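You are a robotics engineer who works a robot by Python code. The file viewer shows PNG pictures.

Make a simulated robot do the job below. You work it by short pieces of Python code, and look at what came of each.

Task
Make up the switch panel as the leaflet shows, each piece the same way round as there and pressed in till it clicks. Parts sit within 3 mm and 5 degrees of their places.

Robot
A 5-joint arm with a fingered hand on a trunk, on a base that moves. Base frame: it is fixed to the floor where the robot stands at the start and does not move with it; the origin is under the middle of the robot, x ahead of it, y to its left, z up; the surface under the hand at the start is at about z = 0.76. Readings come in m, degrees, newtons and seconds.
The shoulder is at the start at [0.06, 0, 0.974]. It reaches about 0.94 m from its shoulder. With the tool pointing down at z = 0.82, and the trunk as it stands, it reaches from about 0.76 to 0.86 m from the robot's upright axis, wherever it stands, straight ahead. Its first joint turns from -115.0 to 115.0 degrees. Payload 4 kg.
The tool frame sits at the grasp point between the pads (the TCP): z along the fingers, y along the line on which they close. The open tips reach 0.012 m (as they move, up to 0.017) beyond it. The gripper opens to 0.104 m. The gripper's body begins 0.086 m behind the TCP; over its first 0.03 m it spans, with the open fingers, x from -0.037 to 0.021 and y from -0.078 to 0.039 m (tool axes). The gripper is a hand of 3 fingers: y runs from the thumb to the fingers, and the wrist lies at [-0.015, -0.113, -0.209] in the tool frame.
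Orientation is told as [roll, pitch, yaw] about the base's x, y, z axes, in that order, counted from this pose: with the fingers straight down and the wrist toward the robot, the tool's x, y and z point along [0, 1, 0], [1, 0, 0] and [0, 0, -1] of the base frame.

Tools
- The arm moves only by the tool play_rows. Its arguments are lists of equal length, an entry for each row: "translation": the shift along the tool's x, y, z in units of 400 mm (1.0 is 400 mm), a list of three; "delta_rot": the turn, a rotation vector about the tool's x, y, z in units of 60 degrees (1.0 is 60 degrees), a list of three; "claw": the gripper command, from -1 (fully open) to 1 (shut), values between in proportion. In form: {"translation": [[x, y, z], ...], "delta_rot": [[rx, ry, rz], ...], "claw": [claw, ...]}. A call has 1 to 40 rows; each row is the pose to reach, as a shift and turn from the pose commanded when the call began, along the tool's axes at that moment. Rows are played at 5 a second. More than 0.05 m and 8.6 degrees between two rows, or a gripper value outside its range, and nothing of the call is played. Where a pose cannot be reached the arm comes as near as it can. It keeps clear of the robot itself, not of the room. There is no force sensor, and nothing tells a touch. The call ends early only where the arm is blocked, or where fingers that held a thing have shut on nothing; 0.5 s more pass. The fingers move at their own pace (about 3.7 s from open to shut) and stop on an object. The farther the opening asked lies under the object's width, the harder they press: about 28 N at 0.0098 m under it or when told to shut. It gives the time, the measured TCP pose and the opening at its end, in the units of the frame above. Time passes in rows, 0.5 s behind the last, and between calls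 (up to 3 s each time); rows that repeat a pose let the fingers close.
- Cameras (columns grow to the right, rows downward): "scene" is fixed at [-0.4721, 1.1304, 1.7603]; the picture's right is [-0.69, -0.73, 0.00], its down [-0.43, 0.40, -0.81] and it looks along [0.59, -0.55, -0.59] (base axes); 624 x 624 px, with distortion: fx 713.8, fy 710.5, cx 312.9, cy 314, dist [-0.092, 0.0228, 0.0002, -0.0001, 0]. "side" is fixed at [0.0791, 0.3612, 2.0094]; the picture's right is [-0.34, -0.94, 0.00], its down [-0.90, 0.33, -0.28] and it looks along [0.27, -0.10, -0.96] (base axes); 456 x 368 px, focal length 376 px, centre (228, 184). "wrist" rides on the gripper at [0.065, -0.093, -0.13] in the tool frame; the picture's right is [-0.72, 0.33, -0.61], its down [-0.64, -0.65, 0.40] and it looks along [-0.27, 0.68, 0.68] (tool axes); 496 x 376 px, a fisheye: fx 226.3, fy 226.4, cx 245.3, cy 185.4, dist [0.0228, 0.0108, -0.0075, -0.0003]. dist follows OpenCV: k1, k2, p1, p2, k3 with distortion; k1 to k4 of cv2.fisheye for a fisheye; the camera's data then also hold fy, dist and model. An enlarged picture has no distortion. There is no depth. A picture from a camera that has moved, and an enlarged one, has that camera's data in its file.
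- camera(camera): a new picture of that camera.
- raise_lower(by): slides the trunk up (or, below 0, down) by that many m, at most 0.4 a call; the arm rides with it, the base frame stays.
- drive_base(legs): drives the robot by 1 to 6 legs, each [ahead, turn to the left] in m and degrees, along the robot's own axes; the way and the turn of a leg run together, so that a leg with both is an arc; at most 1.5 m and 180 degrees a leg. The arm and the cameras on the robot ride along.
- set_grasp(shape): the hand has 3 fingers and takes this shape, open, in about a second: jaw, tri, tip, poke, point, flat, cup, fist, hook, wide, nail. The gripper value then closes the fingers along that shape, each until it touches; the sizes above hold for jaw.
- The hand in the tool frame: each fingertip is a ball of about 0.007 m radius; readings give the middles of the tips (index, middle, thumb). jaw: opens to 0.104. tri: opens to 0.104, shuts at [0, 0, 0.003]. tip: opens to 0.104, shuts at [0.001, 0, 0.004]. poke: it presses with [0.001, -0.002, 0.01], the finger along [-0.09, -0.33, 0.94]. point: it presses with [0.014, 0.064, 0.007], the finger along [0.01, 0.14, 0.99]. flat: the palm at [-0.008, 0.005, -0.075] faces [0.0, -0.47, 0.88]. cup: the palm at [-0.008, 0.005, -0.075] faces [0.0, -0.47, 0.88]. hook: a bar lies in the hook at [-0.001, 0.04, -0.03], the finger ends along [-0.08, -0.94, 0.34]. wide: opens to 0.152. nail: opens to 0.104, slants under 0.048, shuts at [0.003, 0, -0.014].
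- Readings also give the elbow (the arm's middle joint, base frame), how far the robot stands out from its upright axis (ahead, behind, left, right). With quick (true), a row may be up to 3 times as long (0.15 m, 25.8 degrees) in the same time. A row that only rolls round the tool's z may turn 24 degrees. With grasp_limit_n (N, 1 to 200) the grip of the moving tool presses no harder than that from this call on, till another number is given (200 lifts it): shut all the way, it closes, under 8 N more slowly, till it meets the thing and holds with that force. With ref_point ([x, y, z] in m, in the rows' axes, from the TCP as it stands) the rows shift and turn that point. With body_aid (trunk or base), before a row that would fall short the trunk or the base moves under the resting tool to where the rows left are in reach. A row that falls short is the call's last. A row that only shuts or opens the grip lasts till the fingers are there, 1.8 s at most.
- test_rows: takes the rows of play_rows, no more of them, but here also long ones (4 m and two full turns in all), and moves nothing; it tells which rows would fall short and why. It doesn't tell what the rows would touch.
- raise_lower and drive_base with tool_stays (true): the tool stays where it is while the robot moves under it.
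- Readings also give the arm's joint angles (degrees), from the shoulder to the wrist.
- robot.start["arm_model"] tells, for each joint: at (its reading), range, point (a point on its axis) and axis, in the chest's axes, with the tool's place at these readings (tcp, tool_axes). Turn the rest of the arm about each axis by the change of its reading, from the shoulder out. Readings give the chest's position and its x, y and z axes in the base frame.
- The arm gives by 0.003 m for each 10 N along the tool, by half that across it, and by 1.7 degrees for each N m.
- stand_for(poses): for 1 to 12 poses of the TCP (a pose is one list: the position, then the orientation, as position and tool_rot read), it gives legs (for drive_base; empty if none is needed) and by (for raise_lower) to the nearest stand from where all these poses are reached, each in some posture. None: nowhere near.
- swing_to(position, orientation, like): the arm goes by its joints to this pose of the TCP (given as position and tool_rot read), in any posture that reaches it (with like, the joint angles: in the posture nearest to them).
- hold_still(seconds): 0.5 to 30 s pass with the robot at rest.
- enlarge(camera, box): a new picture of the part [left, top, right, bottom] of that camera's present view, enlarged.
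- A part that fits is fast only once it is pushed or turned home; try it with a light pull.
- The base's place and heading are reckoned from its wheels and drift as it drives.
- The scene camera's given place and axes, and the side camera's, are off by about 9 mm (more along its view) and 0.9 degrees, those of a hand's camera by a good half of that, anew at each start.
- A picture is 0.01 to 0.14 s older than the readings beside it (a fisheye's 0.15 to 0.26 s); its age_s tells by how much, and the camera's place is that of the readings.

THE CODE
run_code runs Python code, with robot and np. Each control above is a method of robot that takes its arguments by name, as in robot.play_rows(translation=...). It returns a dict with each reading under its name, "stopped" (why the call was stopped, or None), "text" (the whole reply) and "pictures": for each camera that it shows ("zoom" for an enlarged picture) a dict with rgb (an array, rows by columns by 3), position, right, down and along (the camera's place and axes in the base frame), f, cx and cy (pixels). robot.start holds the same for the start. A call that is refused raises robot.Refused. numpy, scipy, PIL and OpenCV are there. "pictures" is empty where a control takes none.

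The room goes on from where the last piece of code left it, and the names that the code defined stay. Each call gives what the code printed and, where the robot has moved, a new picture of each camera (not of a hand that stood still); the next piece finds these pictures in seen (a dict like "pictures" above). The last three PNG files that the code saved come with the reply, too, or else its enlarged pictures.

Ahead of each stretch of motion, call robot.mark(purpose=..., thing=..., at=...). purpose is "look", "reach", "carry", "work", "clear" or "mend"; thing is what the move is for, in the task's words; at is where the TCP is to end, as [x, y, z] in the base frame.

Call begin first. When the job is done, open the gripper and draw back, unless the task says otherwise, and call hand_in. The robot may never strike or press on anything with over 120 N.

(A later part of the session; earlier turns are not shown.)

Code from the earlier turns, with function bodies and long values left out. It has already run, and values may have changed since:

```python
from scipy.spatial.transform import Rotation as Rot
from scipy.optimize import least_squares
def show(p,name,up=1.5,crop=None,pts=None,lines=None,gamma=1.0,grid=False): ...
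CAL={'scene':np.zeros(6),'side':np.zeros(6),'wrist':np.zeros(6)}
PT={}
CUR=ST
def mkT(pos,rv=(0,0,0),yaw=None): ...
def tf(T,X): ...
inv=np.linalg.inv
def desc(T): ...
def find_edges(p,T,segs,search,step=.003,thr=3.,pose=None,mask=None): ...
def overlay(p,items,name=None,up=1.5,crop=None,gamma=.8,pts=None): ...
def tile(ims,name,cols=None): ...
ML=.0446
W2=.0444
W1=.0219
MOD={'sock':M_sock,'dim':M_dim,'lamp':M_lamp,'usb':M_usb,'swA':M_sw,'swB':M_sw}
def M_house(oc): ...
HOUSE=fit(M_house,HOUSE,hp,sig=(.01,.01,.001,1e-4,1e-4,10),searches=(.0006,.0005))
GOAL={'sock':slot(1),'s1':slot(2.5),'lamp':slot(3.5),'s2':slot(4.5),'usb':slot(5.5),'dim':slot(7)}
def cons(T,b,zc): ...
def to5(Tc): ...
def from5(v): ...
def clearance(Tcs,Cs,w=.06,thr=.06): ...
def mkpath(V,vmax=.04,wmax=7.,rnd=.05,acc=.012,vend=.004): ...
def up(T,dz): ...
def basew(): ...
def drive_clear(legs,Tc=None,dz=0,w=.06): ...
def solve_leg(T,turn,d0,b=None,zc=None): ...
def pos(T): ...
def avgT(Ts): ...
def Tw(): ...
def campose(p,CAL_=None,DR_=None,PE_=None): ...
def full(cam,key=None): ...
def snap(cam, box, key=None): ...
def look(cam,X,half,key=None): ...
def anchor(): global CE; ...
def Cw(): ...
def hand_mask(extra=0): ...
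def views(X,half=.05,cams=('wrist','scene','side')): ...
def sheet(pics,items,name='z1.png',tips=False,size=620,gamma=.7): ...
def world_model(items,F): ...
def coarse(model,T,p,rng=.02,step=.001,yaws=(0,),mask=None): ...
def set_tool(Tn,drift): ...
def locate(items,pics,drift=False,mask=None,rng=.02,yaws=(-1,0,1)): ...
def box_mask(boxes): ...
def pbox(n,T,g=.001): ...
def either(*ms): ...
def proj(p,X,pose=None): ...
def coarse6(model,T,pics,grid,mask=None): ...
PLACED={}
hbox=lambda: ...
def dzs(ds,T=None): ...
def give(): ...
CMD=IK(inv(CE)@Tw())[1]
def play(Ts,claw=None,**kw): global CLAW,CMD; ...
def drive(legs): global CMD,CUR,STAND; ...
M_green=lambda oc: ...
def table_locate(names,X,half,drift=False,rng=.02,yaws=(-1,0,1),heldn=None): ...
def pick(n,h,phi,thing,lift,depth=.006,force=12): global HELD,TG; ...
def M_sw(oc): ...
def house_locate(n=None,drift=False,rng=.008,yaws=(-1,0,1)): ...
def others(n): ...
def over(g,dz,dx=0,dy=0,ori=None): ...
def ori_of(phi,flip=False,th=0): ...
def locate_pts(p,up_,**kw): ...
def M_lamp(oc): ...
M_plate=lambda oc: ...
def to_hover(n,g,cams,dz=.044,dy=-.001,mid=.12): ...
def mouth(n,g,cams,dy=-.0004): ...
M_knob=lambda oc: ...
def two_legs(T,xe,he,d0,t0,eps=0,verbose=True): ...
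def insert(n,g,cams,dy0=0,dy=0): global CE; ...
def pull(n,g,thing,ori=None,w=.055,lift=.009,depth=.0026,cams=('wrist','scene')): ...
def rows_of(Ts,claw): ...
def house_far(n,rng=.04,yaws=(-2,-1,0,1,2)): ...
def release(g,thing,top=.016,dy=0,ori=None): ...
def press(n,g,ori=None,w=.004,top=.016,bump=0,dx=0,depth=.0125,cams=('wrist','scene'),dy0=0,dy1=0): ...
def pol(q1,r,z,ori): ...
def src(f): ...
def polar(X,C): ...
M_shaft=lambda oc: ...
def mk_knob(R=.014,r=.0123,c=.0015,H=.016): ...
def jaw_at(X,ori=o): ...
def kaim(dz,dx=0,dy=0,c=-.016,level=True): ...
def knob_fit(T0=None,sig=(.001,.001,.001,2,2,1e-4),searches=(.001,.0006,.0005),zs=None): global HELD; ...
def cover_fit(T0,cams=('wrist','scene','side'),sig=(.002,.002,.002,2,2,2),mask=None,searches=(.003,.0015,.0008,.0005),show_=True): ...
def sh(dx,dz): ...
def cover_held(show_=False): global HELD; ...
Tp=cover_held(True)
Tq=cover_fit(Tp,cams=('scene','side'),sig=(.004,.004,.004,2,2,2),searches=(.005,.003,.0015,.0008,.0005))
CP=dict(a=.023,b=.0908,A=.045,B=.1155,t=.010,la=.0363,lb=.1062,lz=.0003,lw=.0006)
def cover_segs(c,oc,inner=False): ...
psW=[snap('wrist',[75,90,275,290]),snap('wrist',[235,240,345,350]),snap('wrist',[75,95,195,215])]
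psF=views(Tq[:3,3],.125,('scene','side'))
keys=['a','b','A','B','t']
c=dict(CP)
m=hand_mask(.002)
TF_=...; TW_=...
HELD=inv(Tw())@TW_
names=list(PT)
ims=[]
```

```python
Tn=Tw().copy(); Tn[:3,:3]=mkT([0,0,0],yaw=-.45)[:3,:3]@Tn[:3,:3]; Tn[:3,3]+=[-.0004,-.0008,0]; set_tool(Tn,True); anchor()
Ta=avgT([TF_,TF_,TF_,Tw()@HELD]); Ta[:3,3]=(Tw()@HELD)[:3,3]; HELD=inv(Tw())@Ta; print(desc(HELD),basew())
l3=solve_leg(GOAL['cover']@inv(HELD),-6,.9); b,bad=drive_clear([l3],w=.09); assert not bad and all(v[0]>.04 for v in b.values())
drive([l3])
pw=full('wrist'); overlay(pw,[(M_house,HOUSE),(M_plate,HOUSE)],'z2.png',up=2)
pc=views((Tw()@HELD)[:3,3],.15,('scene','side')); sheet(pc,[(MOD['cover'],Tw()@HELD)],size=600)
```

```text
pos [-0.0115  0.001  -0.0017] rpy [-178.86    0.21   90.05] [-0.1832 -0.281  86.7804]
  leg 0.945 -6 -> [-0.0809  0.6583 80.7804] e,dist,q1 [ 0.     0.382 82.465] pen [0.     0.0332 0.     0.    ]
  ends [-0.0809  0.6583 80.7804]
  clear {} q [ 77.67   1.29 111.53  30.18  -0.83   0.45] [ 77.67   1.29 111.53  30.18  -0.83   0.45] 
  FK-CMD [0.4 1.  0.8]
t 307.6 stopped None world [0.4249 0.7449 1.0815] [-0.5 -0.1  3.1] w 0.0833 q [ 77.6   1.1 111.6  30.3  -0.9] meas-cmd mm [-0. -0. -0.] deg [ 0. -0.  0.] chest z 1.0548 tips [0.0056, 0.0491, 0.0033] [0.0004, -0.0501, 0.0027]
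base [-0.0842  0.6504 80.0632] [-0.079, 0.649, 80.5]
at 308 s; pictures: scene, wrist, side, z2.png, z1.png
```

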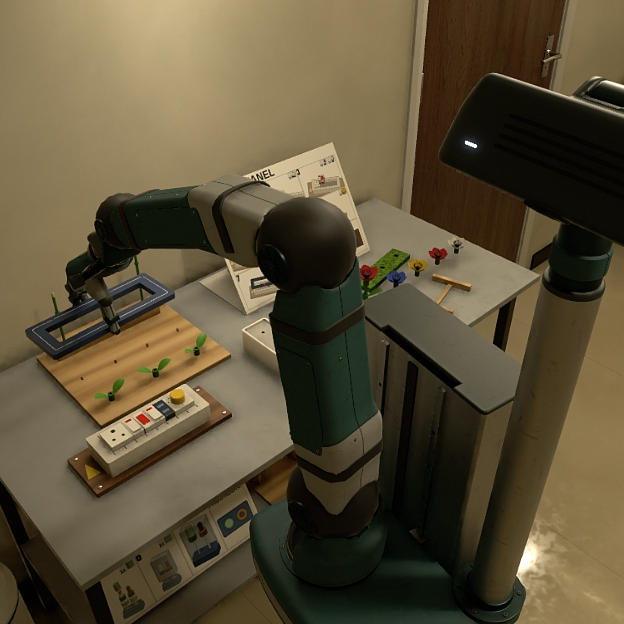

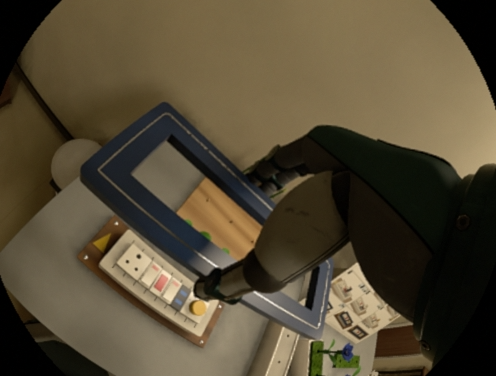

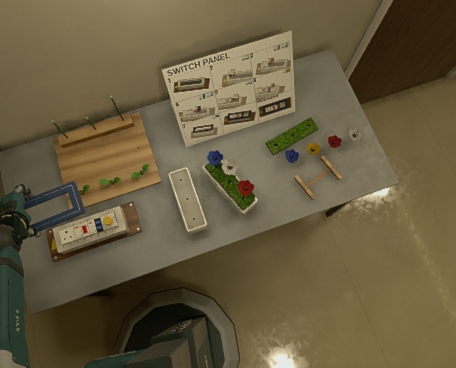

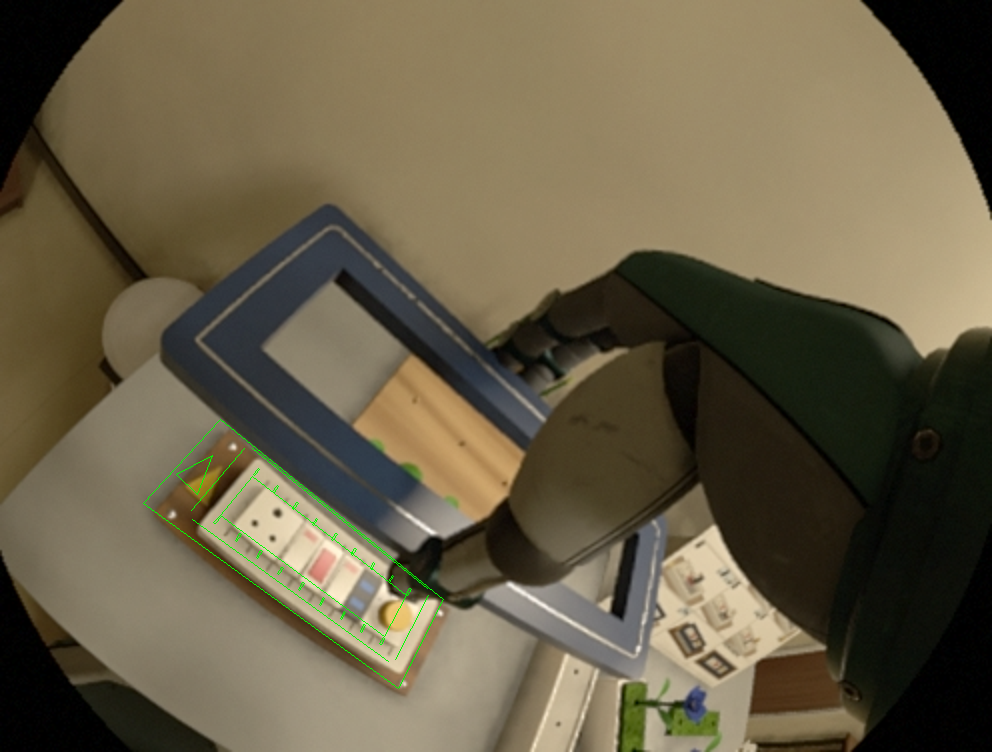

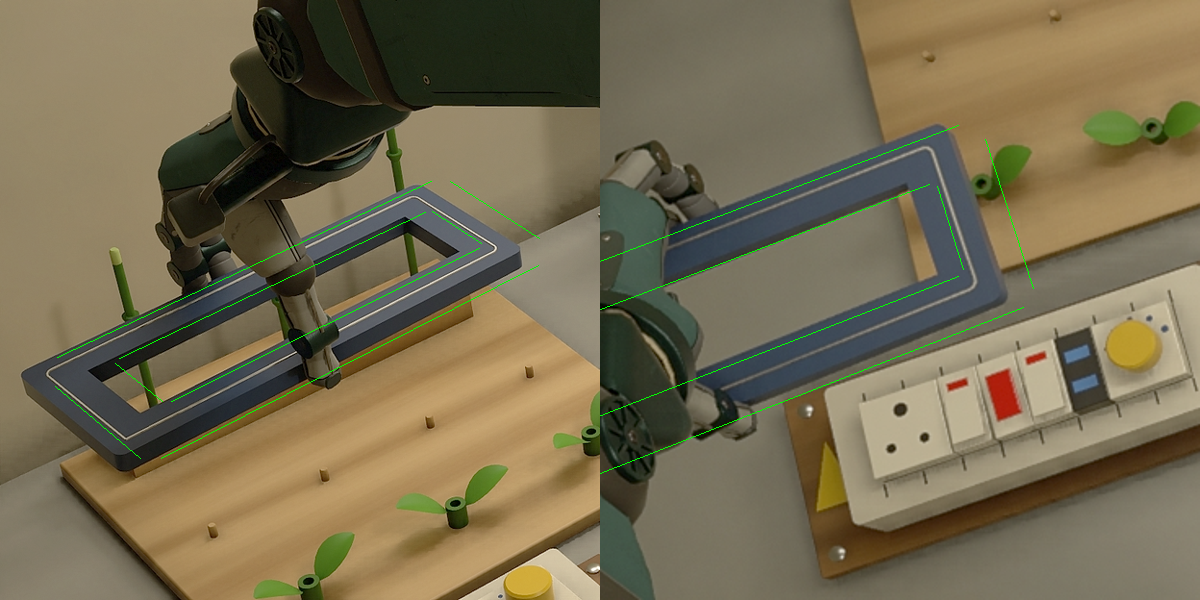

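```python
_pbox0=pbox
def cover_boxes(T,g=.001):
    N=np.array
    return [(T,N([.011,.115,.005])+g,N([k*.034,0,-.005])) for k in(1,-1)]+[(T,N([.045,.012,.005])+g,N([0,k*.103,-.005])) for k in(1,-1)]
def house_cov(drift=True,rng=.004,yaws=(-.5,0,.5),far=False):
    pw=full('wrist'); pa=look('wrist',HOUSE[:3,3],.13) if far else snap('wrist',[60,100,290,330])
    items=[(M_house,HOUSE),(M_plate,HOUSE)]+[(MOD[k],T) for k,T in PLACED.items() if k!='cover']
    m=either(hand_mask(.002),box_mask(cover_boxes(Tw()@HELD,.002)+[pbox(k,T,-.001) for k,T in PLACED.items() if k!='cover']),box_mask([(HOUSE,np.array([.0413,.1113,.019]),np.array([0,0,-.02]))]))
    if far:
        F=mkT(HOUSE[:3,3]); T=coarse(world_model(items,F),F,pw,rng=.024,step=.002,yaws=(-1,0,1),mask=m); set_tool(F@inv(T)@Tw(),True)
    locate(items,[pw,pa],drift=drift,rng=rng,yaws=yaws,mask=m); return pa,items
pa,items=house_cov(far=True); anchor(); print(basew()); sheet([pa],items,name='z2.png',size=700)
print('pred',desc(Tw()@HELD)); H0=HELD.copy()
Tq=cover_fit(Tw()@HELD,cams=('scene','side'),sig=(.004,.004,.004,2,2,2),searches=(.004,.002,.001,.0006,.0005))
Tp=cover_held(); HW=HELD.copy(); HELD=H0
for H in (H0,HW,inv(Tw())@Tq): print(cons(GOAL['cover']@inv(H),basew(),CE[2,3]))
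```

```text
coarse -2.0 -12.0 0 score 3.32 next 2.78
  coarse 0.0 0.0 -0.5 score 3.26 next 2.43
  fit [(981, 725), (973, 846)] move [-1.19 -0.9  -0.36] [ 0.03 -0.06 -0.19] sd [0.36 0.34 0.24] [0.07 0.08 0.04]
  tool [0.428  0.7578 1.0818] [-0.57 -0.03  3.75] drift [ 4.241  10.9261  0.476 ]
[-0.0799  0.6571 80.7518]
pred pos [0.4298 0.7464 1.0837] rpy [ 0.57 -0.25  3.7 ]
  fit [(285, 282), (191, 189)] move [-0.34 -0.64 -0.1 ] [0.09 0.1  0.03] sd [0.09 0.06 0.08] [0.05 0.06 0.06]
  cover pos [0.4295 0.7458 1.0835] rpy [ 0.66 -0.14  3.73] | in hand pos [-0.0121  0.0006 -0.0016] rpy [-178.77    0.11   90.02]
  fit [(214, 208), (164, 160), (49, 48)] move [-0.21  0.15  0.09] [0.12 0.12 0.07] sd [0.05 0.07 0.09] [0.08 0.12 0.04]
  cover pos [0.4295 0.7466 1.0837] rpy [ 0.69 -0.12  3.78] | in hand pos [-0.0113  0.0008 -0.0018] rpy [-178.74    0.09   89.97]
(np.float64(-0.16793710823580454), np.float64(0.38061199476254537), np.float64(82.26838002892453))
(np.float64(-0.4565253828792919), np.float64(0.38038831077294005), np.float64(82.20487871163652))
(np.float64(-0.4623414168565745), np.float64(0.3805587526604116), np.float64(82.11566146794064))
at 308 s; pictures: z2.png, z1.png
```

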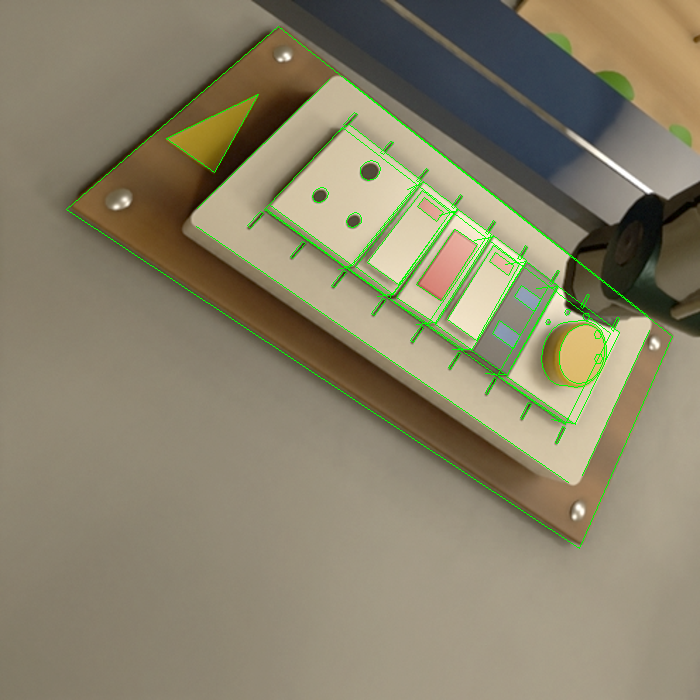

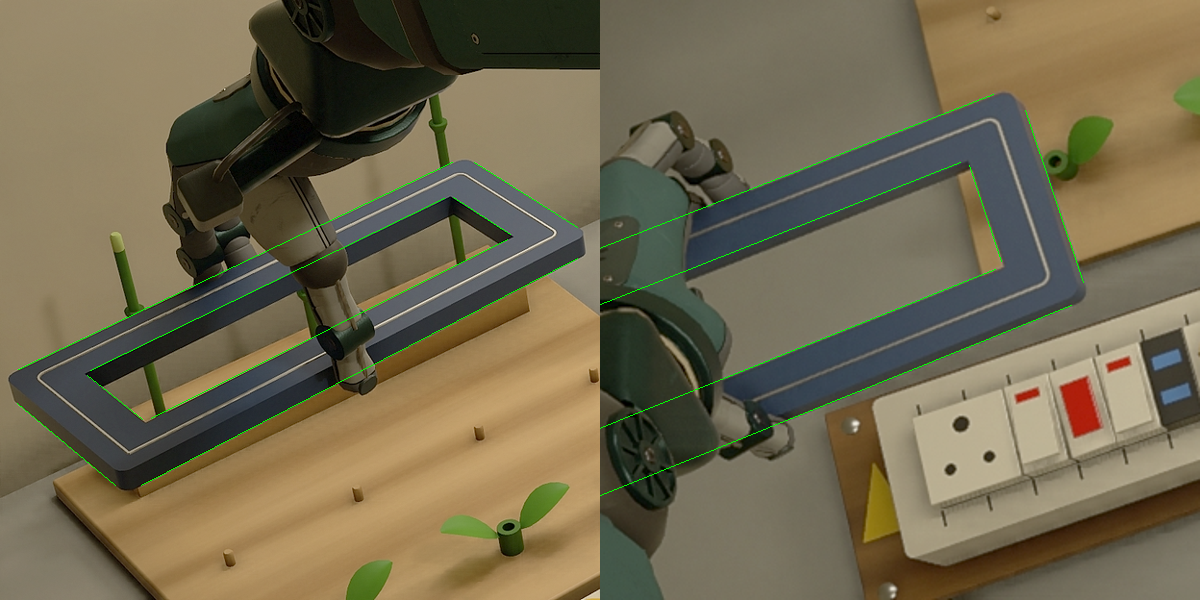

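```python
HELD=avgT([HW,inv(Tw())@Tq])
def caim(dz,dx=0,dy=0,keep=False):
    Tg=inv(CE)@GOAL['cover']@mkT([dx,dy,dz]); v0=to5(CMD)
    def f(v):
        E=inv(Tg)@from5(v)@HELD; rv=Rot.from_matrix(E[:3,:3]).as_rotvec()
        return np.r_[tf(E,[0,0,-.01])*100+[0,0,1],(v[3:]-v0[3:])*.1 if keep else rv*[1,1,3]]
    return least_squares(f,to5(Tg@inv(HELD)),x_scale=[.01,.01,.01,1,1]).x
def cerr(Tp):
    E=inv(GOAL['cover'])@Tp; print('  vs goal mm',(E[:3,3]*1e3).round(2),'rpy',Rot.from_matrix(E[:3,:3]).as_euler('xyz',degrees=True).round(2),'ends',[((tf(E,[0,k*.09,-.01])-[0,k*.09,-.01])*1e3).round(2) for k in(1,-1)])
mods=lambda:box_mask([pbox(k,T,.0005) for k,T in PLACED.items() if k!='cover'])
Ts=mkpath([to5(CMD),caim(.10),caim(.022)],rnd=.06,vend=.002); b,bad=clearance(Ts,[CE]*len(Ts),.09); assert not bad; cerr(CE@Ts[-1]@HELD)
play(Ts+[Ts[-1]]*2); cerr(Tw()@HELD)
Tq=cover_fit(Tw()@HELD,cams=('scene','side'),sig=(.002,.002,.002,1,1,1),mask=mods(),searches=(.003,.0015,.0008,.0005)); cerr(Tq)
```

```text
clear {'leaves': (0.046, 'finger')} q [ 77.9    1.64 112.5   -9.03  -1.65   0.38] [ 82.27  25.67 126.5   28.87  -0.86   0.45] 
  vs goal mm [-0.   -0.03 22.  ] rpy [ 0.19 -0.    0.01] ends [array([-0.02, -0.  , 22.29]), array([ 0.02,  0.  , 21.71])]
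t 310.0 stopped None world [0.421  0.7173 0.838 ] [-1.2  0.  -0. ] w 0.0833 q [ 82.3  25.7 126.8  -9.4  -1.8] meas-cmd mm [-1.3  0.2 -1.7] deg [-0.1 -0.1 -0.2] chest z 1.0548 tips [0.0056, 0.0491, 0.0033] [0.0004, -0.0501, 0.0027]
  vs goal mm [-1.29  0.16 20.29] rpy [ 0.07 -0.07  0.18] ends [array([-1.56,  0.17, 20.41]), array([-1.  ,  0.17, 20.18])]
  fit [(255, 244), (211, 201)] move [ 0.55 -0.42 -0.33] [ 0.07 -0.01 -0.12] sd [0.08 0.05 0.09] [0.05 0.08 0.05]
  cover pos [0.4222 0.7052 0.8396] rpy [ 0.15 -0.08 -0.14] | in hand pos [-0.0122  0.0012 -0.0014] rpy [-178.68    0.1    90.11]
  vs goal mm [-0.74 -0.26 19.96] rpy [ 0.15 -0.08  0.06] ends [array([-0.82, -0.24, 20.2 ]), array([-0.64, -0.24, 19.73])]
at 310 s; pictures: scene, wrist, side, z1.png
```

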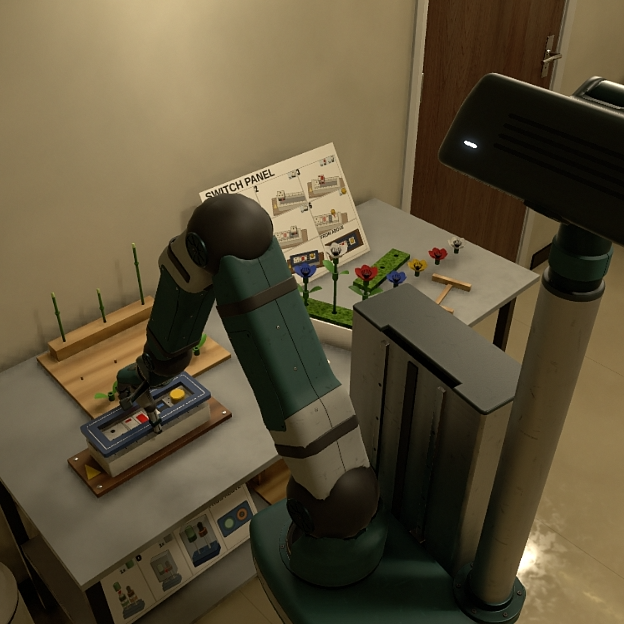

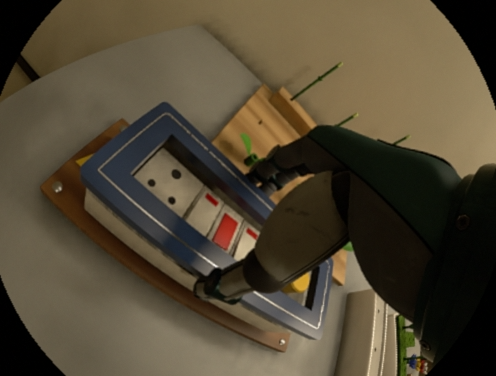

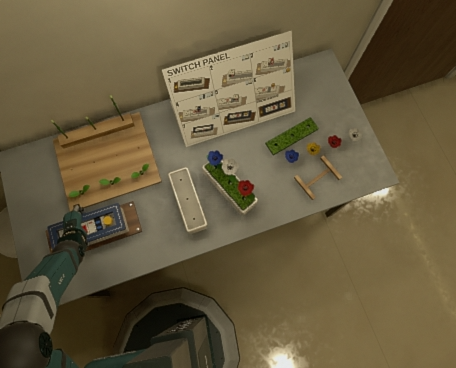

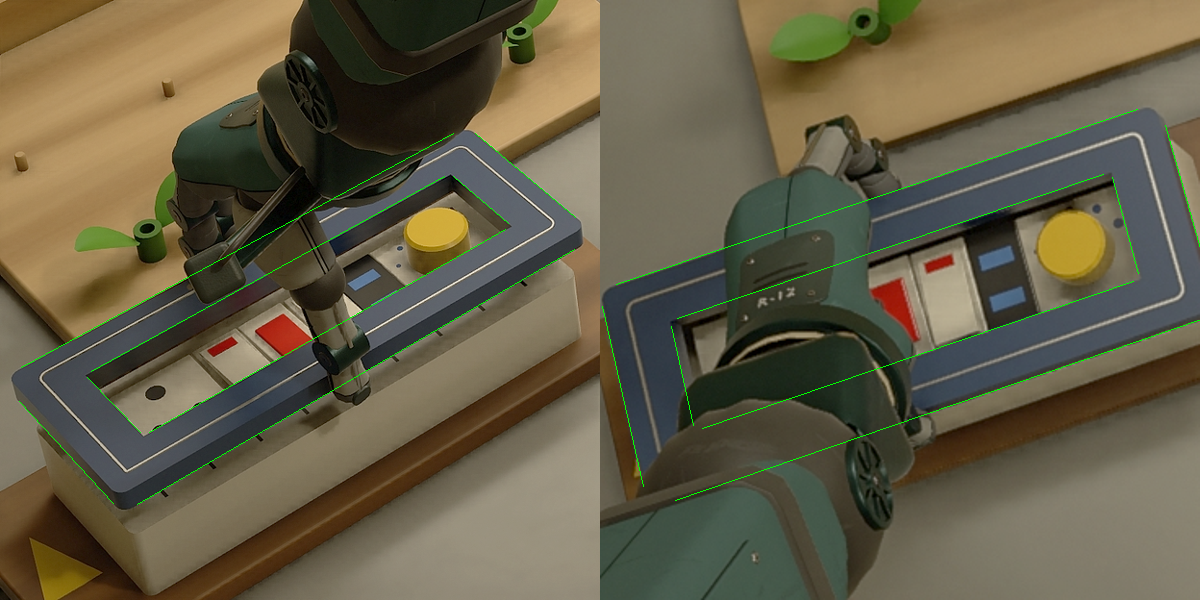

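```python
def canchor(Tq):
    global CE
    CE=Tq@inv(HELD)@inv(CMD)
canchor(Tq)
Ts=[from5(caim(d,dy=.0001,keep=True)) for d in(.018,.0155,.0135,.0125)]
play(Ts+[Ts[-1]]*2)
Tq=cover_fit(CE@CMD@HELD,cams=('scene','side'),sig=(.002,.002,.002,1,1,1),mask=mods(),searches=(.002,.001,.0006,.0005)); cerr(Tq)
```

```text
t 311.3 stopped None world [0.422  0.7181 0.8315] [-1.1  0.1 -0. ] w 0.0831 q [ 82.2  26.7 126.3 -10.   -1.8] meas-cmd mm [-0.3  0.9  1.3] deg [ 0.  -0.  -0.1] chest z 1.0548 tips [0.0056, 0.0491, 0.0033] [0.0004, -0.0501, 0.0027]
  fit [(253, 241), (212, 198)] move [0.96 0.27 1.77] [0.02 0.06 0.11] sd [0.08 0.05 0.1 ] [0.05 0.08 0.05]
  cover pos [0.4239 0.7058 0.8339] rpy [ 0.17 -0.01  0.01] | in hand pos [-0.0124  0.0019 -0.0021] rpy [-178.73    0.07   89.98]
  vs goal mm [ 0.94  0.34 14.27] rpy [ 0.17 -0.01  0.21] ends [array([ 0.61,  0.37, 14.55]), array([ 1.28,  0.37, 14.  ])]
at 311 s; pictures: scene, wrist, side, z1.png
```

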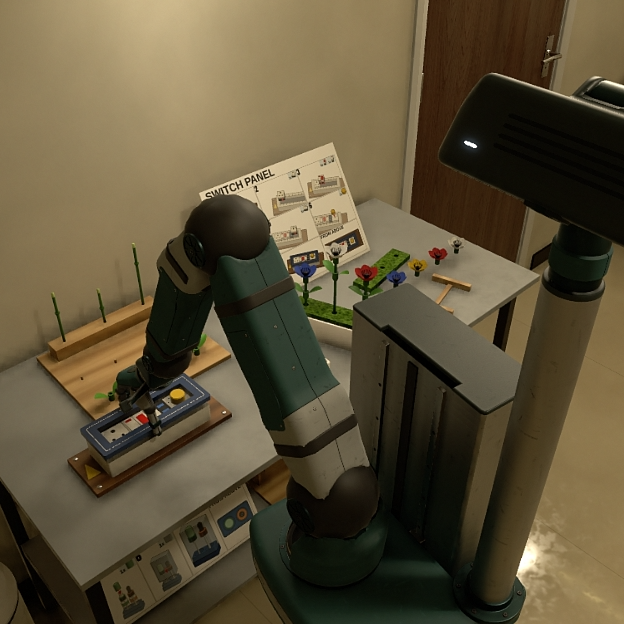

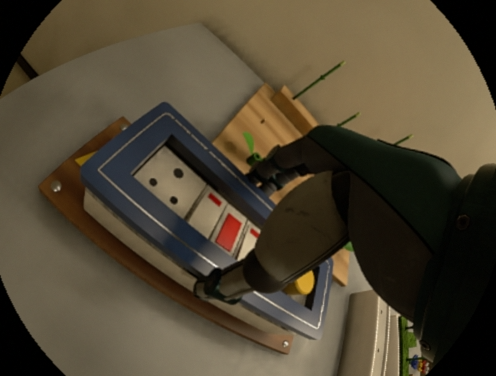

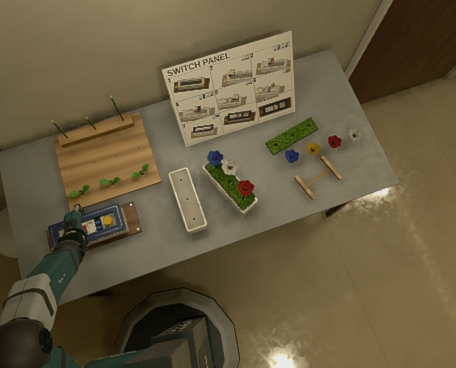

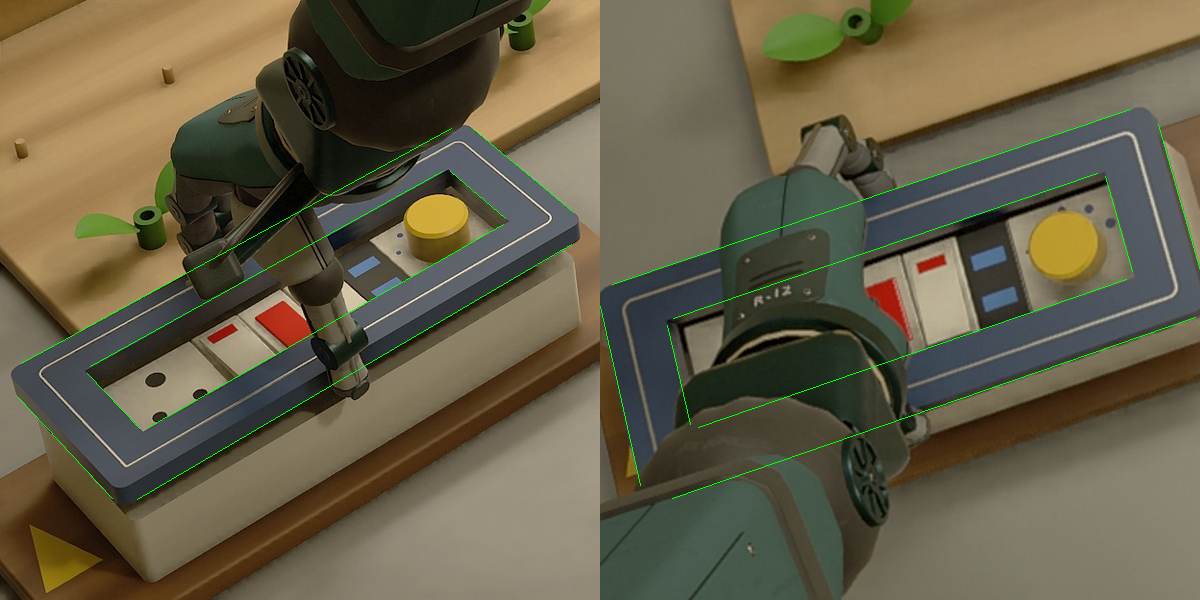

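```python
canchor(Tq)
Ts=[from5(caim(d,dx=.0001,dy=.0002,keep=True)) for d in(.0133,.012,.0105,.009)]
play(Ts+[Ts[-1]])
Tq=cover_fit(CE@CMD@HELD,cams=('scene','side'),sig=(.002,.002,.002,1,1,1),mask=mods(),searches=(.003,.0015,.0008,.0005)); cerr(Tq)
```

```text
t 312.4 stopped None world [0.4214 0.7188 0.8288] [-1.1 -0.1 -0.1] w 0.0835 q [ 82.2  27.1 126.6 -10.8  -1.7] meas-cmd mm [-0.9  1.5  2.1] deg [-0.2  0.   0.1] chest z 1.0549 tips [0.0071, 0.048, 0.0043] [-0.001, -0.0513, 0.0029]
  fit [(243, 237), (212, 208)] move [-0.42 -0.06  2.87] [-0.27 -0.14  0.93] sd [0.08 0.05 0.1 ] [0.06 0.09 0.05]
  cover pos [0.4226 0.7056 0.8315] rpy [-0.09 -0.15  0.91] | in hand pos [-0.0133  0.0012 -0.0025] rpy [-179.02    0.09   88.99]
  vs goal mm [-0.32  0.1  11.87] rpy [-0.09 -0.15  1.12] ends [array([-2.05,  0.07, 11.73]), array([ 1.45,  0.1 , 12.02])]
at 312 s; pictures: scene, wrist, side, z1.png
```

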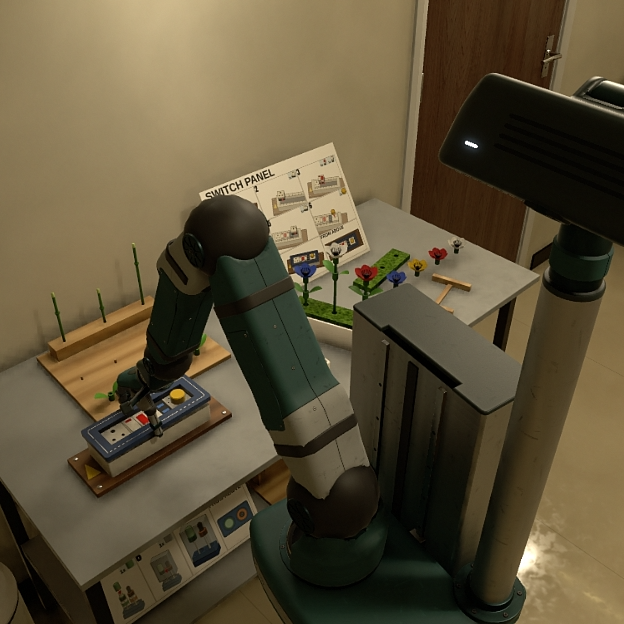

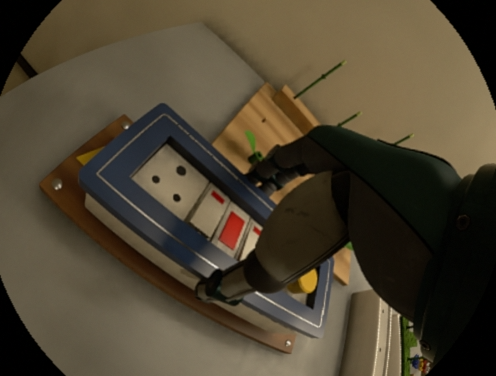

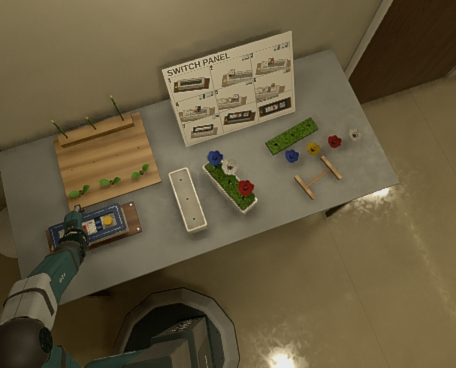

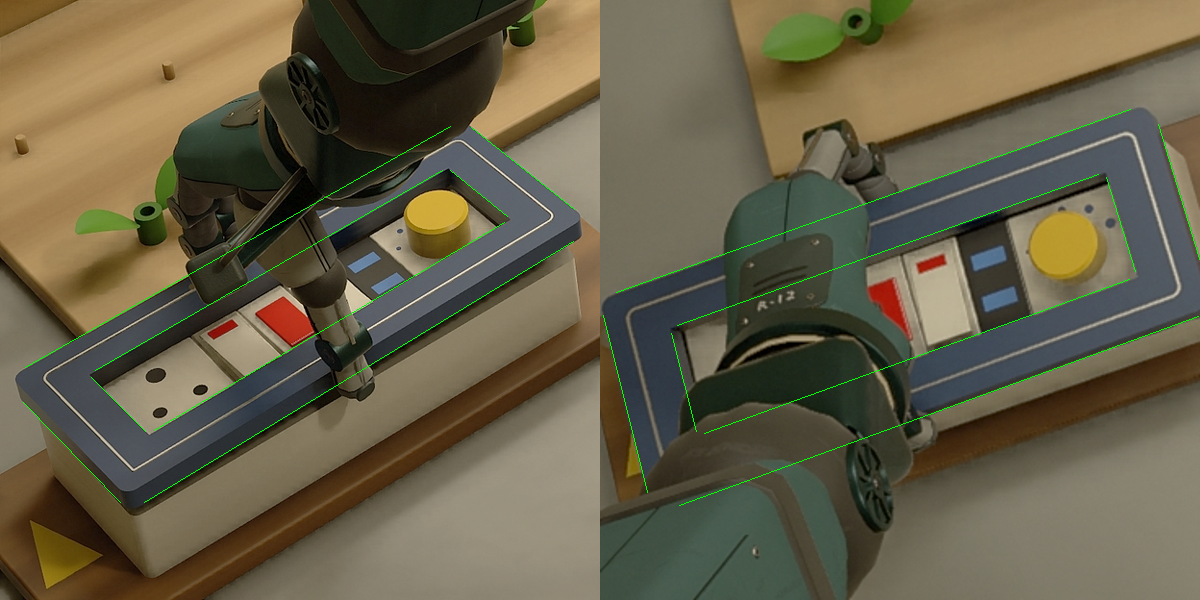

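```python
robot.mark(purpose='mend',thing='cover frame',at=pos(GOAL['cover']@inv(HELD)))
Ts=[from5(caim(d,dx=.0001,dy=.0002,keep=True)) for d in(.012,.0145)]
play(Ts+[Ts[-1]])
T0=up(Tq,.002)
Tq=cover_fit(T0,cams=('scene','side'),sig=(.002,.002,.002,1,1,1),mask=mods(),searches=(.003,.0015,.0008,.0005)); cerr(Tq); print(CUR['fingertips'])
for k,T in PLACED.items():
    if k!='knob':
        w=(W2 if k in('sock','dim') else W1)/2; print(k,(tf(inv(GOAL['cover'])@T,[[a*ML/2,b*w,0] for a in(-1,1) for b in(1,-1)])[:,:2]*1e3).round(1).tolist())
```

```text
t 313.1 stopped None world [0.4218 0.7179 0.8324] [-1.1  0.1 -0.1] w 0.0836 q [ 82.2  26.5 126.6 -10.2  -1.8] meas-cmd mm [-0.5  0.5  0.2] deg [ 0.  -0.   0.1] chest z 1.0547 tips [0.0072, 0.049, 0.0044] [0.0009, -0.0504, 0.0034]
  fit [(253, 239), (212, 208)] move [-0.55  0.61  0.66] [ 0.46 -0.05 -0.84] sd [0.08 0.05 0.1 ] [0.05 0.08 0.05]
  cover pos [0.4221 0.7062 0.8342] rpy [ 0.37 -0.2   0.08] | in hand pos [-0.0117  0.0002 -0.0016] rpy [-178.53    0.33   89.82]
  vs goal mm [-0.89  0.71 14.53] rpy [ 0.37 -0.2   0.28] ends [array([-1.29,  0.77, 15.11]), array([-0.41,  0.77, 13.94])]
[[0.0072, 0.049, 0.0044], [-0.0113, 0.0484, 0.0048], [0.0009, -0.0504, 0.0034]]
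sock [[-22.2, 90.3], [-22.6, 45.9], [22.4, 89.9], [22.0, 45.5]]
swB [[-22.2, 44.6], [-22.3, 22.7], [22.4, 44.4], [22.3, 22.5]]
lamp [[-22.8, 20.9], [-22.1, -1.0], [21.8, 22.3], [22.4, 0.4]]
swA [[-22.4, -1.4], [-22.2, -23.3], [22.2, -0.9], [22.4, -22.8]]
usb [[-22.5, -23.3], [-22.3, -45.2], [22.1, -22.9], [22.3, -44.8]]
dim [[-22.7, -45.3], [-22.3, -89.7], [21.9, -44.8], [22.3, -89.2]]
at 313 s; pictures: scene, wrist, side, z1.png
```

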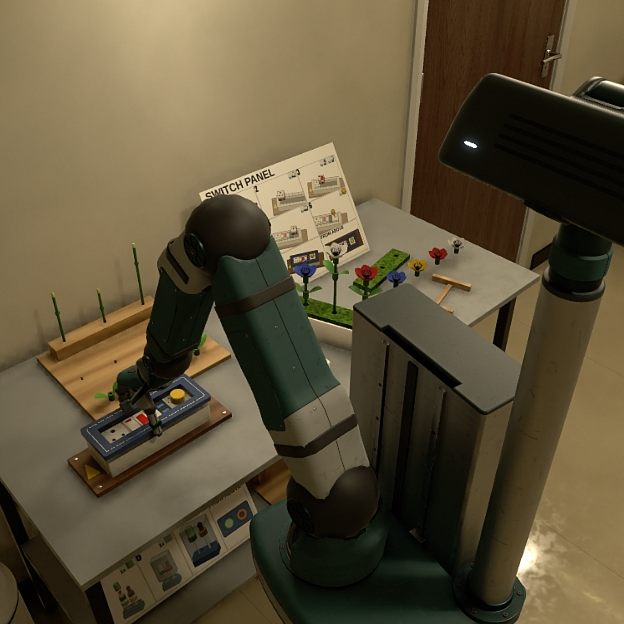

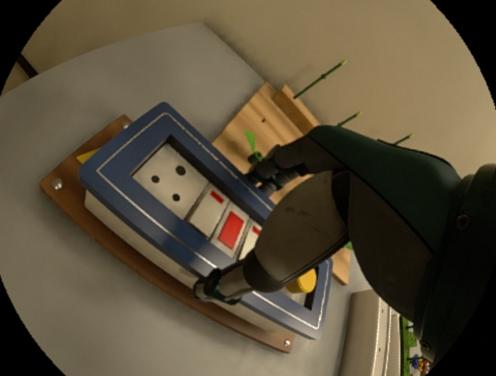

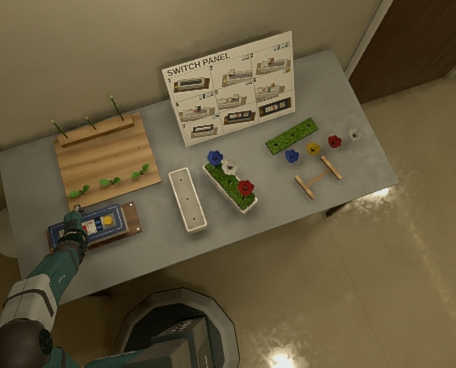

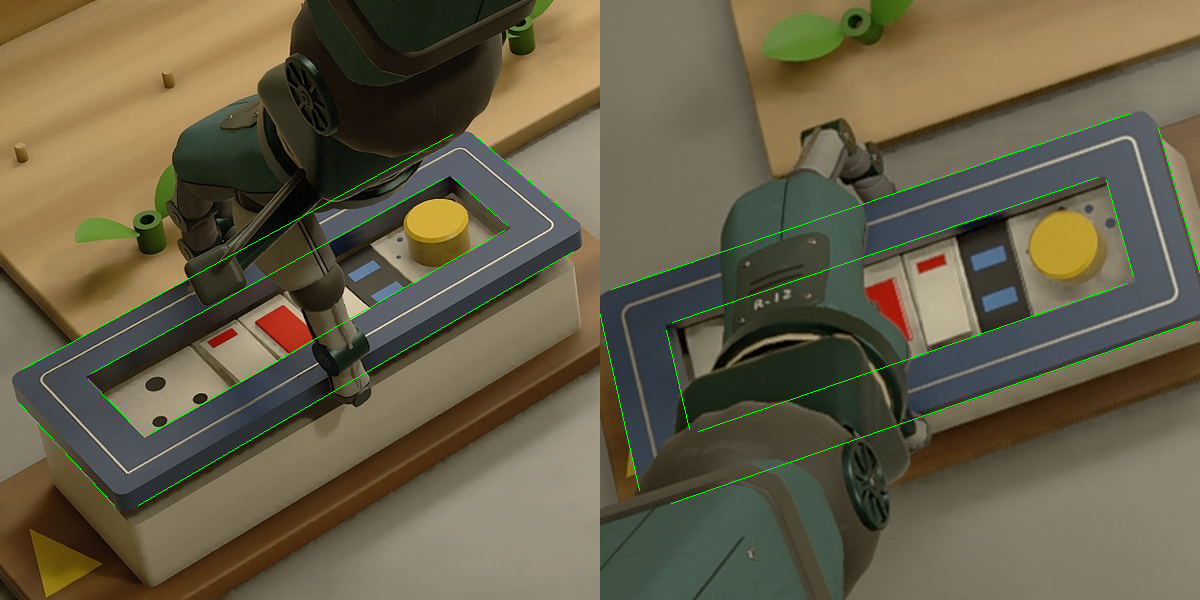

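```python
HELD[:3,:3]=(inv(Tw())@Tq)[:3,:3]; canchor(Tq)
def cpose(dz,dx,dy,pitch,v0=to5(CMD)):
    v=v0.copy(); v[3]+=pitch; X=tf(inv(CE)@GOAL['cover'],np.array([dx,dy,dz-10])*1e-3)
    for i in range(4): v[:3]+=X-tf(from5(v)@HELD,[0,0,-.01])
    return from5(v)
Ts=[cpose(*a) for a in[(14.8,.4,.3,2),(14.,1.5,.1,4),(12.4,1.5,.1,4),(11.2,1.3,.1,4),(11.1,-.2,.1,4),(11.1,-1.6,.1,4)]]
for T in Ts: cerr(CE@T@HELD)
robot.mark(purpose='carry',thing='cover frame',at=pos(GOAL['cover']@inv(HELD)))
play(Ts)
Tq=cover_fit(CE@CMD@HELD,cams=('scene','side'),sig=(.002,.002,.002,2,2,1),mask=mods(),searches=(.003,.0015,.0008,.0005)); cerr(Tq)
```

```text
vs goal mm [ 0.71  0.23 14.79] rpy [0.43 1.8  0.22] ends [array([ 0.08,  0.3 , 15.47]), array([ 0.72,  0.3 , 14.13])]
  vs goal mm [ 2.16  0.02 13.98] rpy [0.48 3.8  0.2 ] ends [array([ 1.24,  0.1 , 14.75]), array([ 1.76,  0.1 , 13.25])]
  vs goal mm [ 2.16  0.02 12.38] rpy [0.48 3.8  0.2 ] ends [array([ 1.24,  0.1 , 13.15]), array([ 1.76,  0.1 , 11.65])]
  vs goal mm [ 1.96  0.02 11.18] rpy [0.48 3.8  0.2 ] ends [array([ 1.04,  0.1 , 11.95]), array([ 1.56,  0.1 , 10.45])]
  vs goal mm [ 0.46  0.02 11.08] rpy [0.48 3.8  0.19] ends [array([-0.46,  0.1 , 11.85]), array([ 0.06,  0.1 , 10.35])]
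  vs goal mm [-0.94  0.02 11.08] rpy [0.48 3.8  0.19] ends [array([-1.85,  0.1 , 11.85]), array([-1.35,  0.1 , 10.35])]
t 314.5 stopped None world [0.4218 0.7175 0.8288] [-1.   4.1 -0.1] w 0.0838 q [ 82.3  27.4 123.6  -3.9  -1.8] meas-cmd mm [ 0.6  0.3 -0.1] deg [-0.   0.  -0.1] chest z 1.0548 tips [0.0072, 0.049, 0.0044] [0.0009, -0.0504, 0.0034]
  fit [(276, 259), (206, 200)] move [ 1.02 -0.28  0.49] [-0.01  0.07 -0.08] sd [0.09 0.06 0.09] [0.06 0.07 0.06]
  cover pos [0.4231 0.7052 0.8311] rpy [ 0.46  3.87 -0.09] | in hand pos [-0.0124  0.0011 -0.0022] rpy [-178.55    0.25   89.97]
  vs goal mm [ 0.12 -0.26 11.49] rpy [0.46 3.87 0.11] ends [array([-0.68, -0.19, 12.24]), array([-0.44, -0.18, 10.79])]
at 315 s; pictures: scene, wrist, side, z1.png
```

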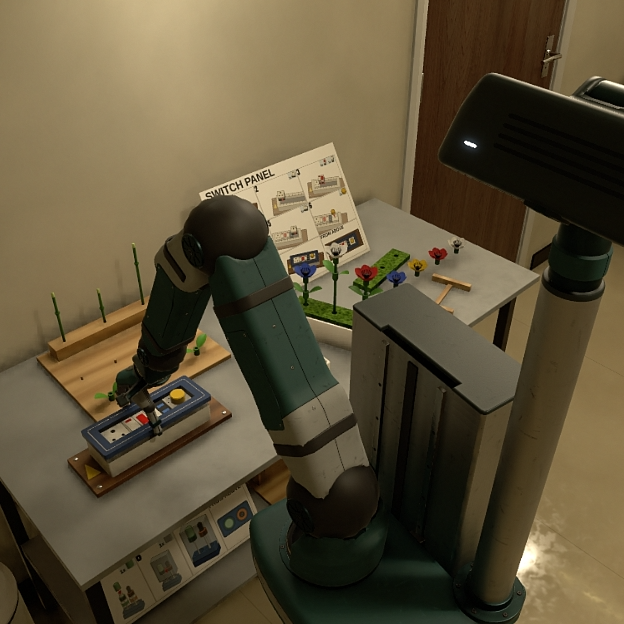

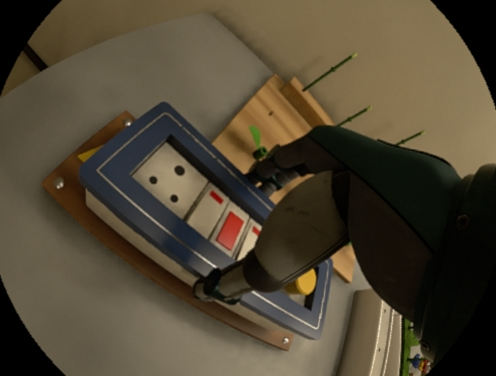

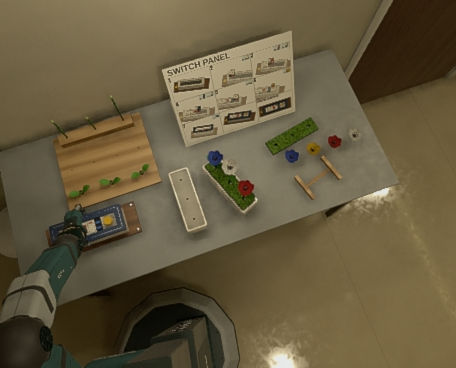

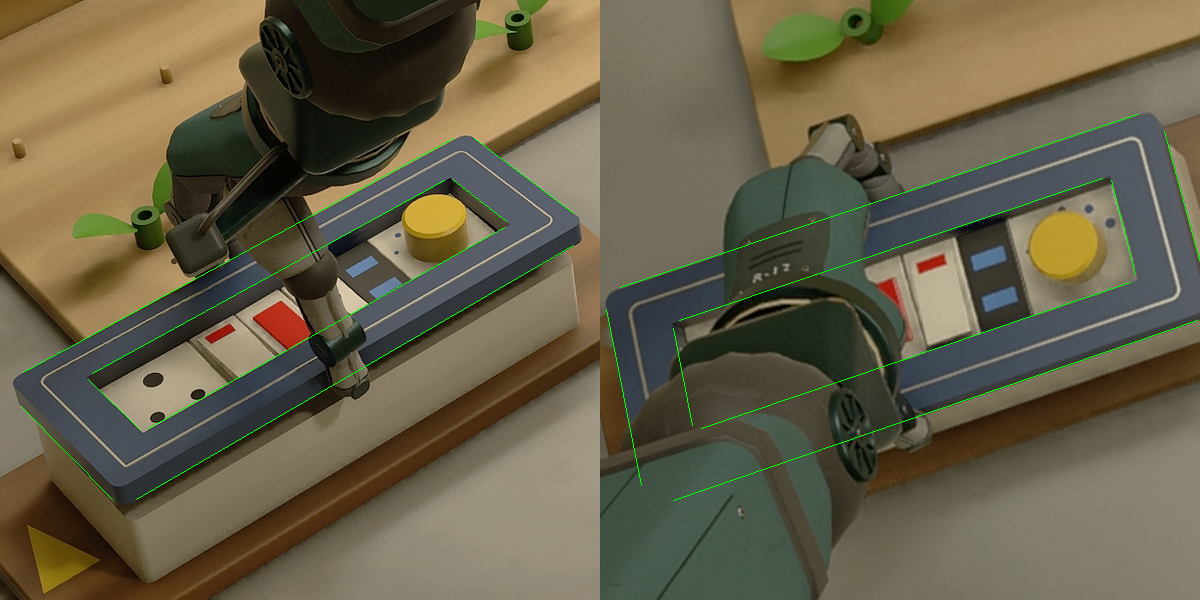

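```python
Ts=[cpose(*a) for a in[(9.7,-1.5,.2,3.1),(8,-1.3,.3,2.1),(6,-1.,.3,1.1),(4,-.6,.3,.4),(2,-.4,.3,.2),(.3,-.4,.3,.2)]]
play(Ts+[Ts[-1]])
def cover_z(T0,zs=np.arange(-.002,.008,.0005)):
    pc=views(T0[:3,3],.13,('scene','side')); T0=coarse6(MOD['cover'],T0,pc,[np.array([0,0,z,0,0,0]) for z in zs],either(hand_mask(.001),mods()))
    Tq=cover_fit(T0,cams=('scene','side'),sig=(.002,.002,.002,2,2,1),mask=mods(),searches=(.003,.0015,.0008,.0005)); cerr(Tq); return Tq
Tq=cover_z(CE@CMD@HELD)
```

```text
t 316.1 stopped None world [0.4229 0.7172 0.8185] [-1.1  0.3 -0.1] w 0.0839 q [ 82.3  28.7 126.2 -11.6  -1.9] meas-cmd mm [ 1.  -0.2  0.5] deg [ 0.  -0.  -0.1] chest z 1.0548 tips [0.0072, 0.049, 0.0044] [0.0009, -0.0504, 0.0034]
  coarse6 [0.    0.    0.001 0.    0.    0.   ] 7.85
  fit [(238, 170), (211, 149)] move [ 0.22  0.05 -0.02] [-0.42  0.04 -0.07] sd [0.09 0.05 0.11] [0.06 0.1  0.06]
  cover pos [0.4228 0.7057 0.8209] rpy [-0.04  0.03 -0.05] | in hand pos [-0.0115 -0.0001 -0.0022] rpy [-178.94    0.31   89.97]
  vs goal mm [-0.18  0.27  1.28] rpy [-0.04  0.03  0.15] ends [array([-0.43,  0.27,  1.21]), array([0.06, 0.27, 1.34])]
at 316 s; pictures: scene, wrist, side, z1.png
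```

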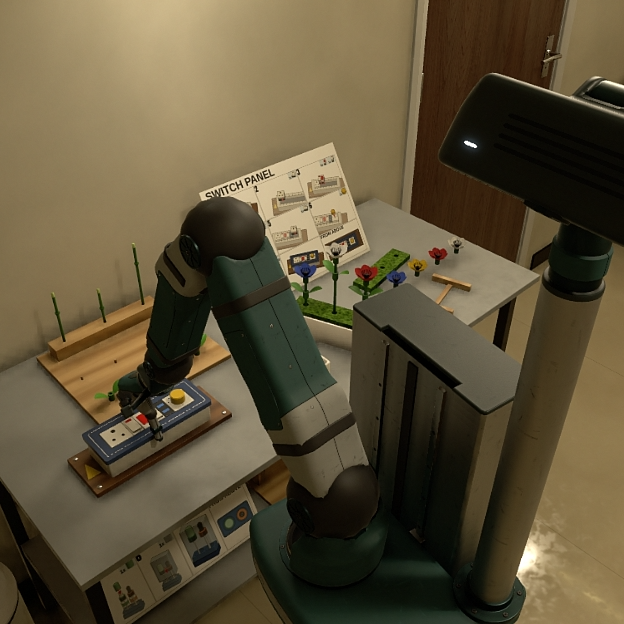

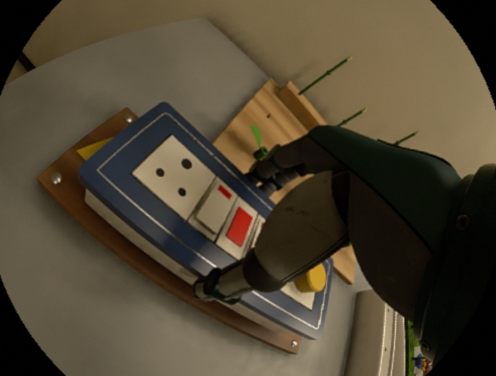

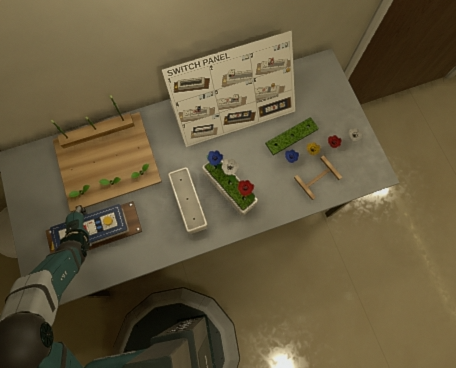

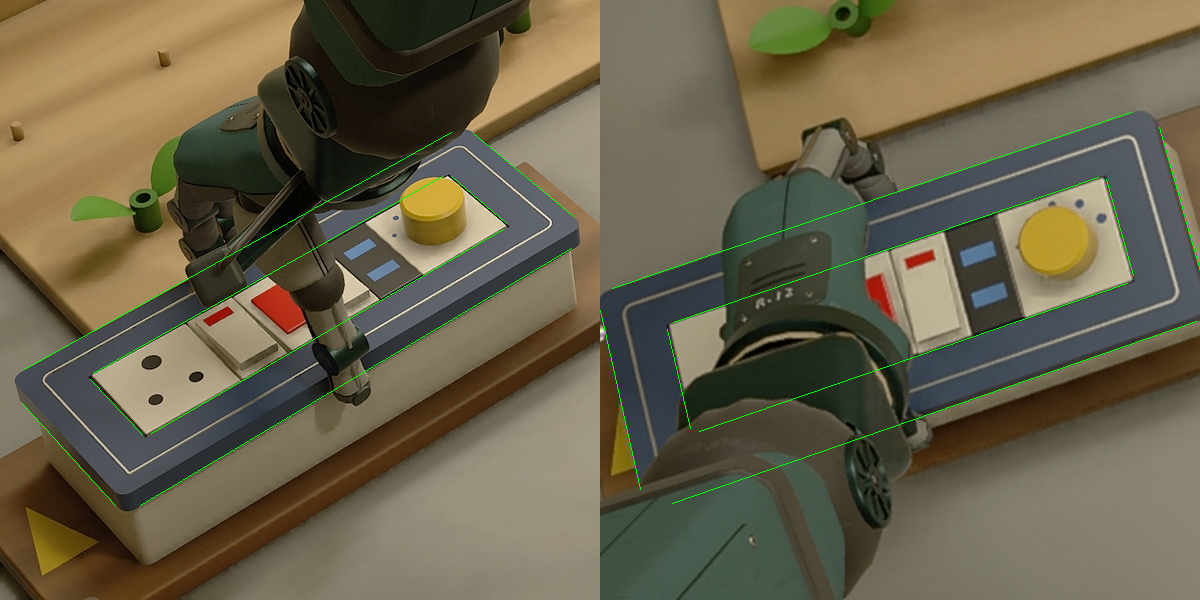

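```python
MOD['cover_all']=MOD['cover']
MOD['cover']=lambda oc:[s for s in cover_segs(CP,oc) if abs(s[0][0])>.03]
def ends_pics(): return [look('scene',tf(GOAL['cover'],[-.015,y,-.004]),.04) for y in(.085,-.085)]
E0=ends_pics(); Tq0=cover_fit(Tq,cams=('scene','side'),sig=(.002,.002,.002,2,2,1),mask=mods(),searches=(.001,.0006,.0005),show_=False); cerr(Tq0)
robot.mark(purpose='work',thing='cover frame',at=pos(up(Tw(),-.0013)))
play(dzs([-.001,-.003,-.0055,-.008,-.008,-.008]),grasp_limit_n=26); give(); print(CUR['fingertips'])
Tq=cover_z(Tq0,np.arange(-.003,.001,.0005)); E1=ends_pics()
tile([show(p,None,1,gamma=.7) for p in E0+E1],'z2.png',2)
```

```text
fit [(139, 137), (132, 130)] move [-0.   -0.01  0.01] [-0.02 -0.12 -0.01] sd [0.1  0.06 0.12] [0.06 0.1  0.06]
  cover pos [0.4228 0.7057 0.8209] rpy [-0.06 -0.08 -0.06] | in hand pos [-0.0115 -0.0001 -0.0022] rpy [-178.95    0.42   89.99]
  vs goal mm [-0.18  0.27  1.29] rpy [-0.06 -0.08  0.14] ends [array([-0.39,  0.26,  1.2 ]), array([0.05, 0.26, 1.38])]
t 317.4 stopped None world [0.4227 0.7176 0.817 ] [-1.1  0.   0. ] w 0.0848 q [ 82.2  29.2 126.1 -12.2  -1.9] meas-cmd mm [0.8 0.2 7. ] deg [-0.3  0.  -0.2] chest z 1.0541 tips [0.0057, 0.0484, 0.0039] [0.0009, -0.0504, 0.0034]
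  give mm [0.8 0.2 7. ] about 23 N
[[0.0057, 0.0484, 0.0039], [-0.0113, 0.0484, 0.0048], [0.0009, -0.0504, 0.0034]]
  coarse6 [ 0.     0.    -0.001  0.     0.     0.   ] 8.7
  fit [(137, 136), (133, 131)] move [ 0.06 -0.21 -0.13] [ 0.01 -0.07 -0.01] sd [0.1  0.06 0.12] [0.06 0.1  0.06]
  cover pos [0.4228 0.7055 0.8198] rpy [-0.05 -0.15 -0.07] | in hand pos [-0.0121  0.0001 -0.0026] rpy [-178.97    0.19   90.08]
  vs goal mm [-0.11  0.06  0.17] rpy [-0.05 -0.15  0.13] ends [array([-0.29,  0.05,  0.09]), array([0.12, 0.05, 0.25])]
at 317 s; pictures: scene, wrist, side, z1.png, z2.png
```

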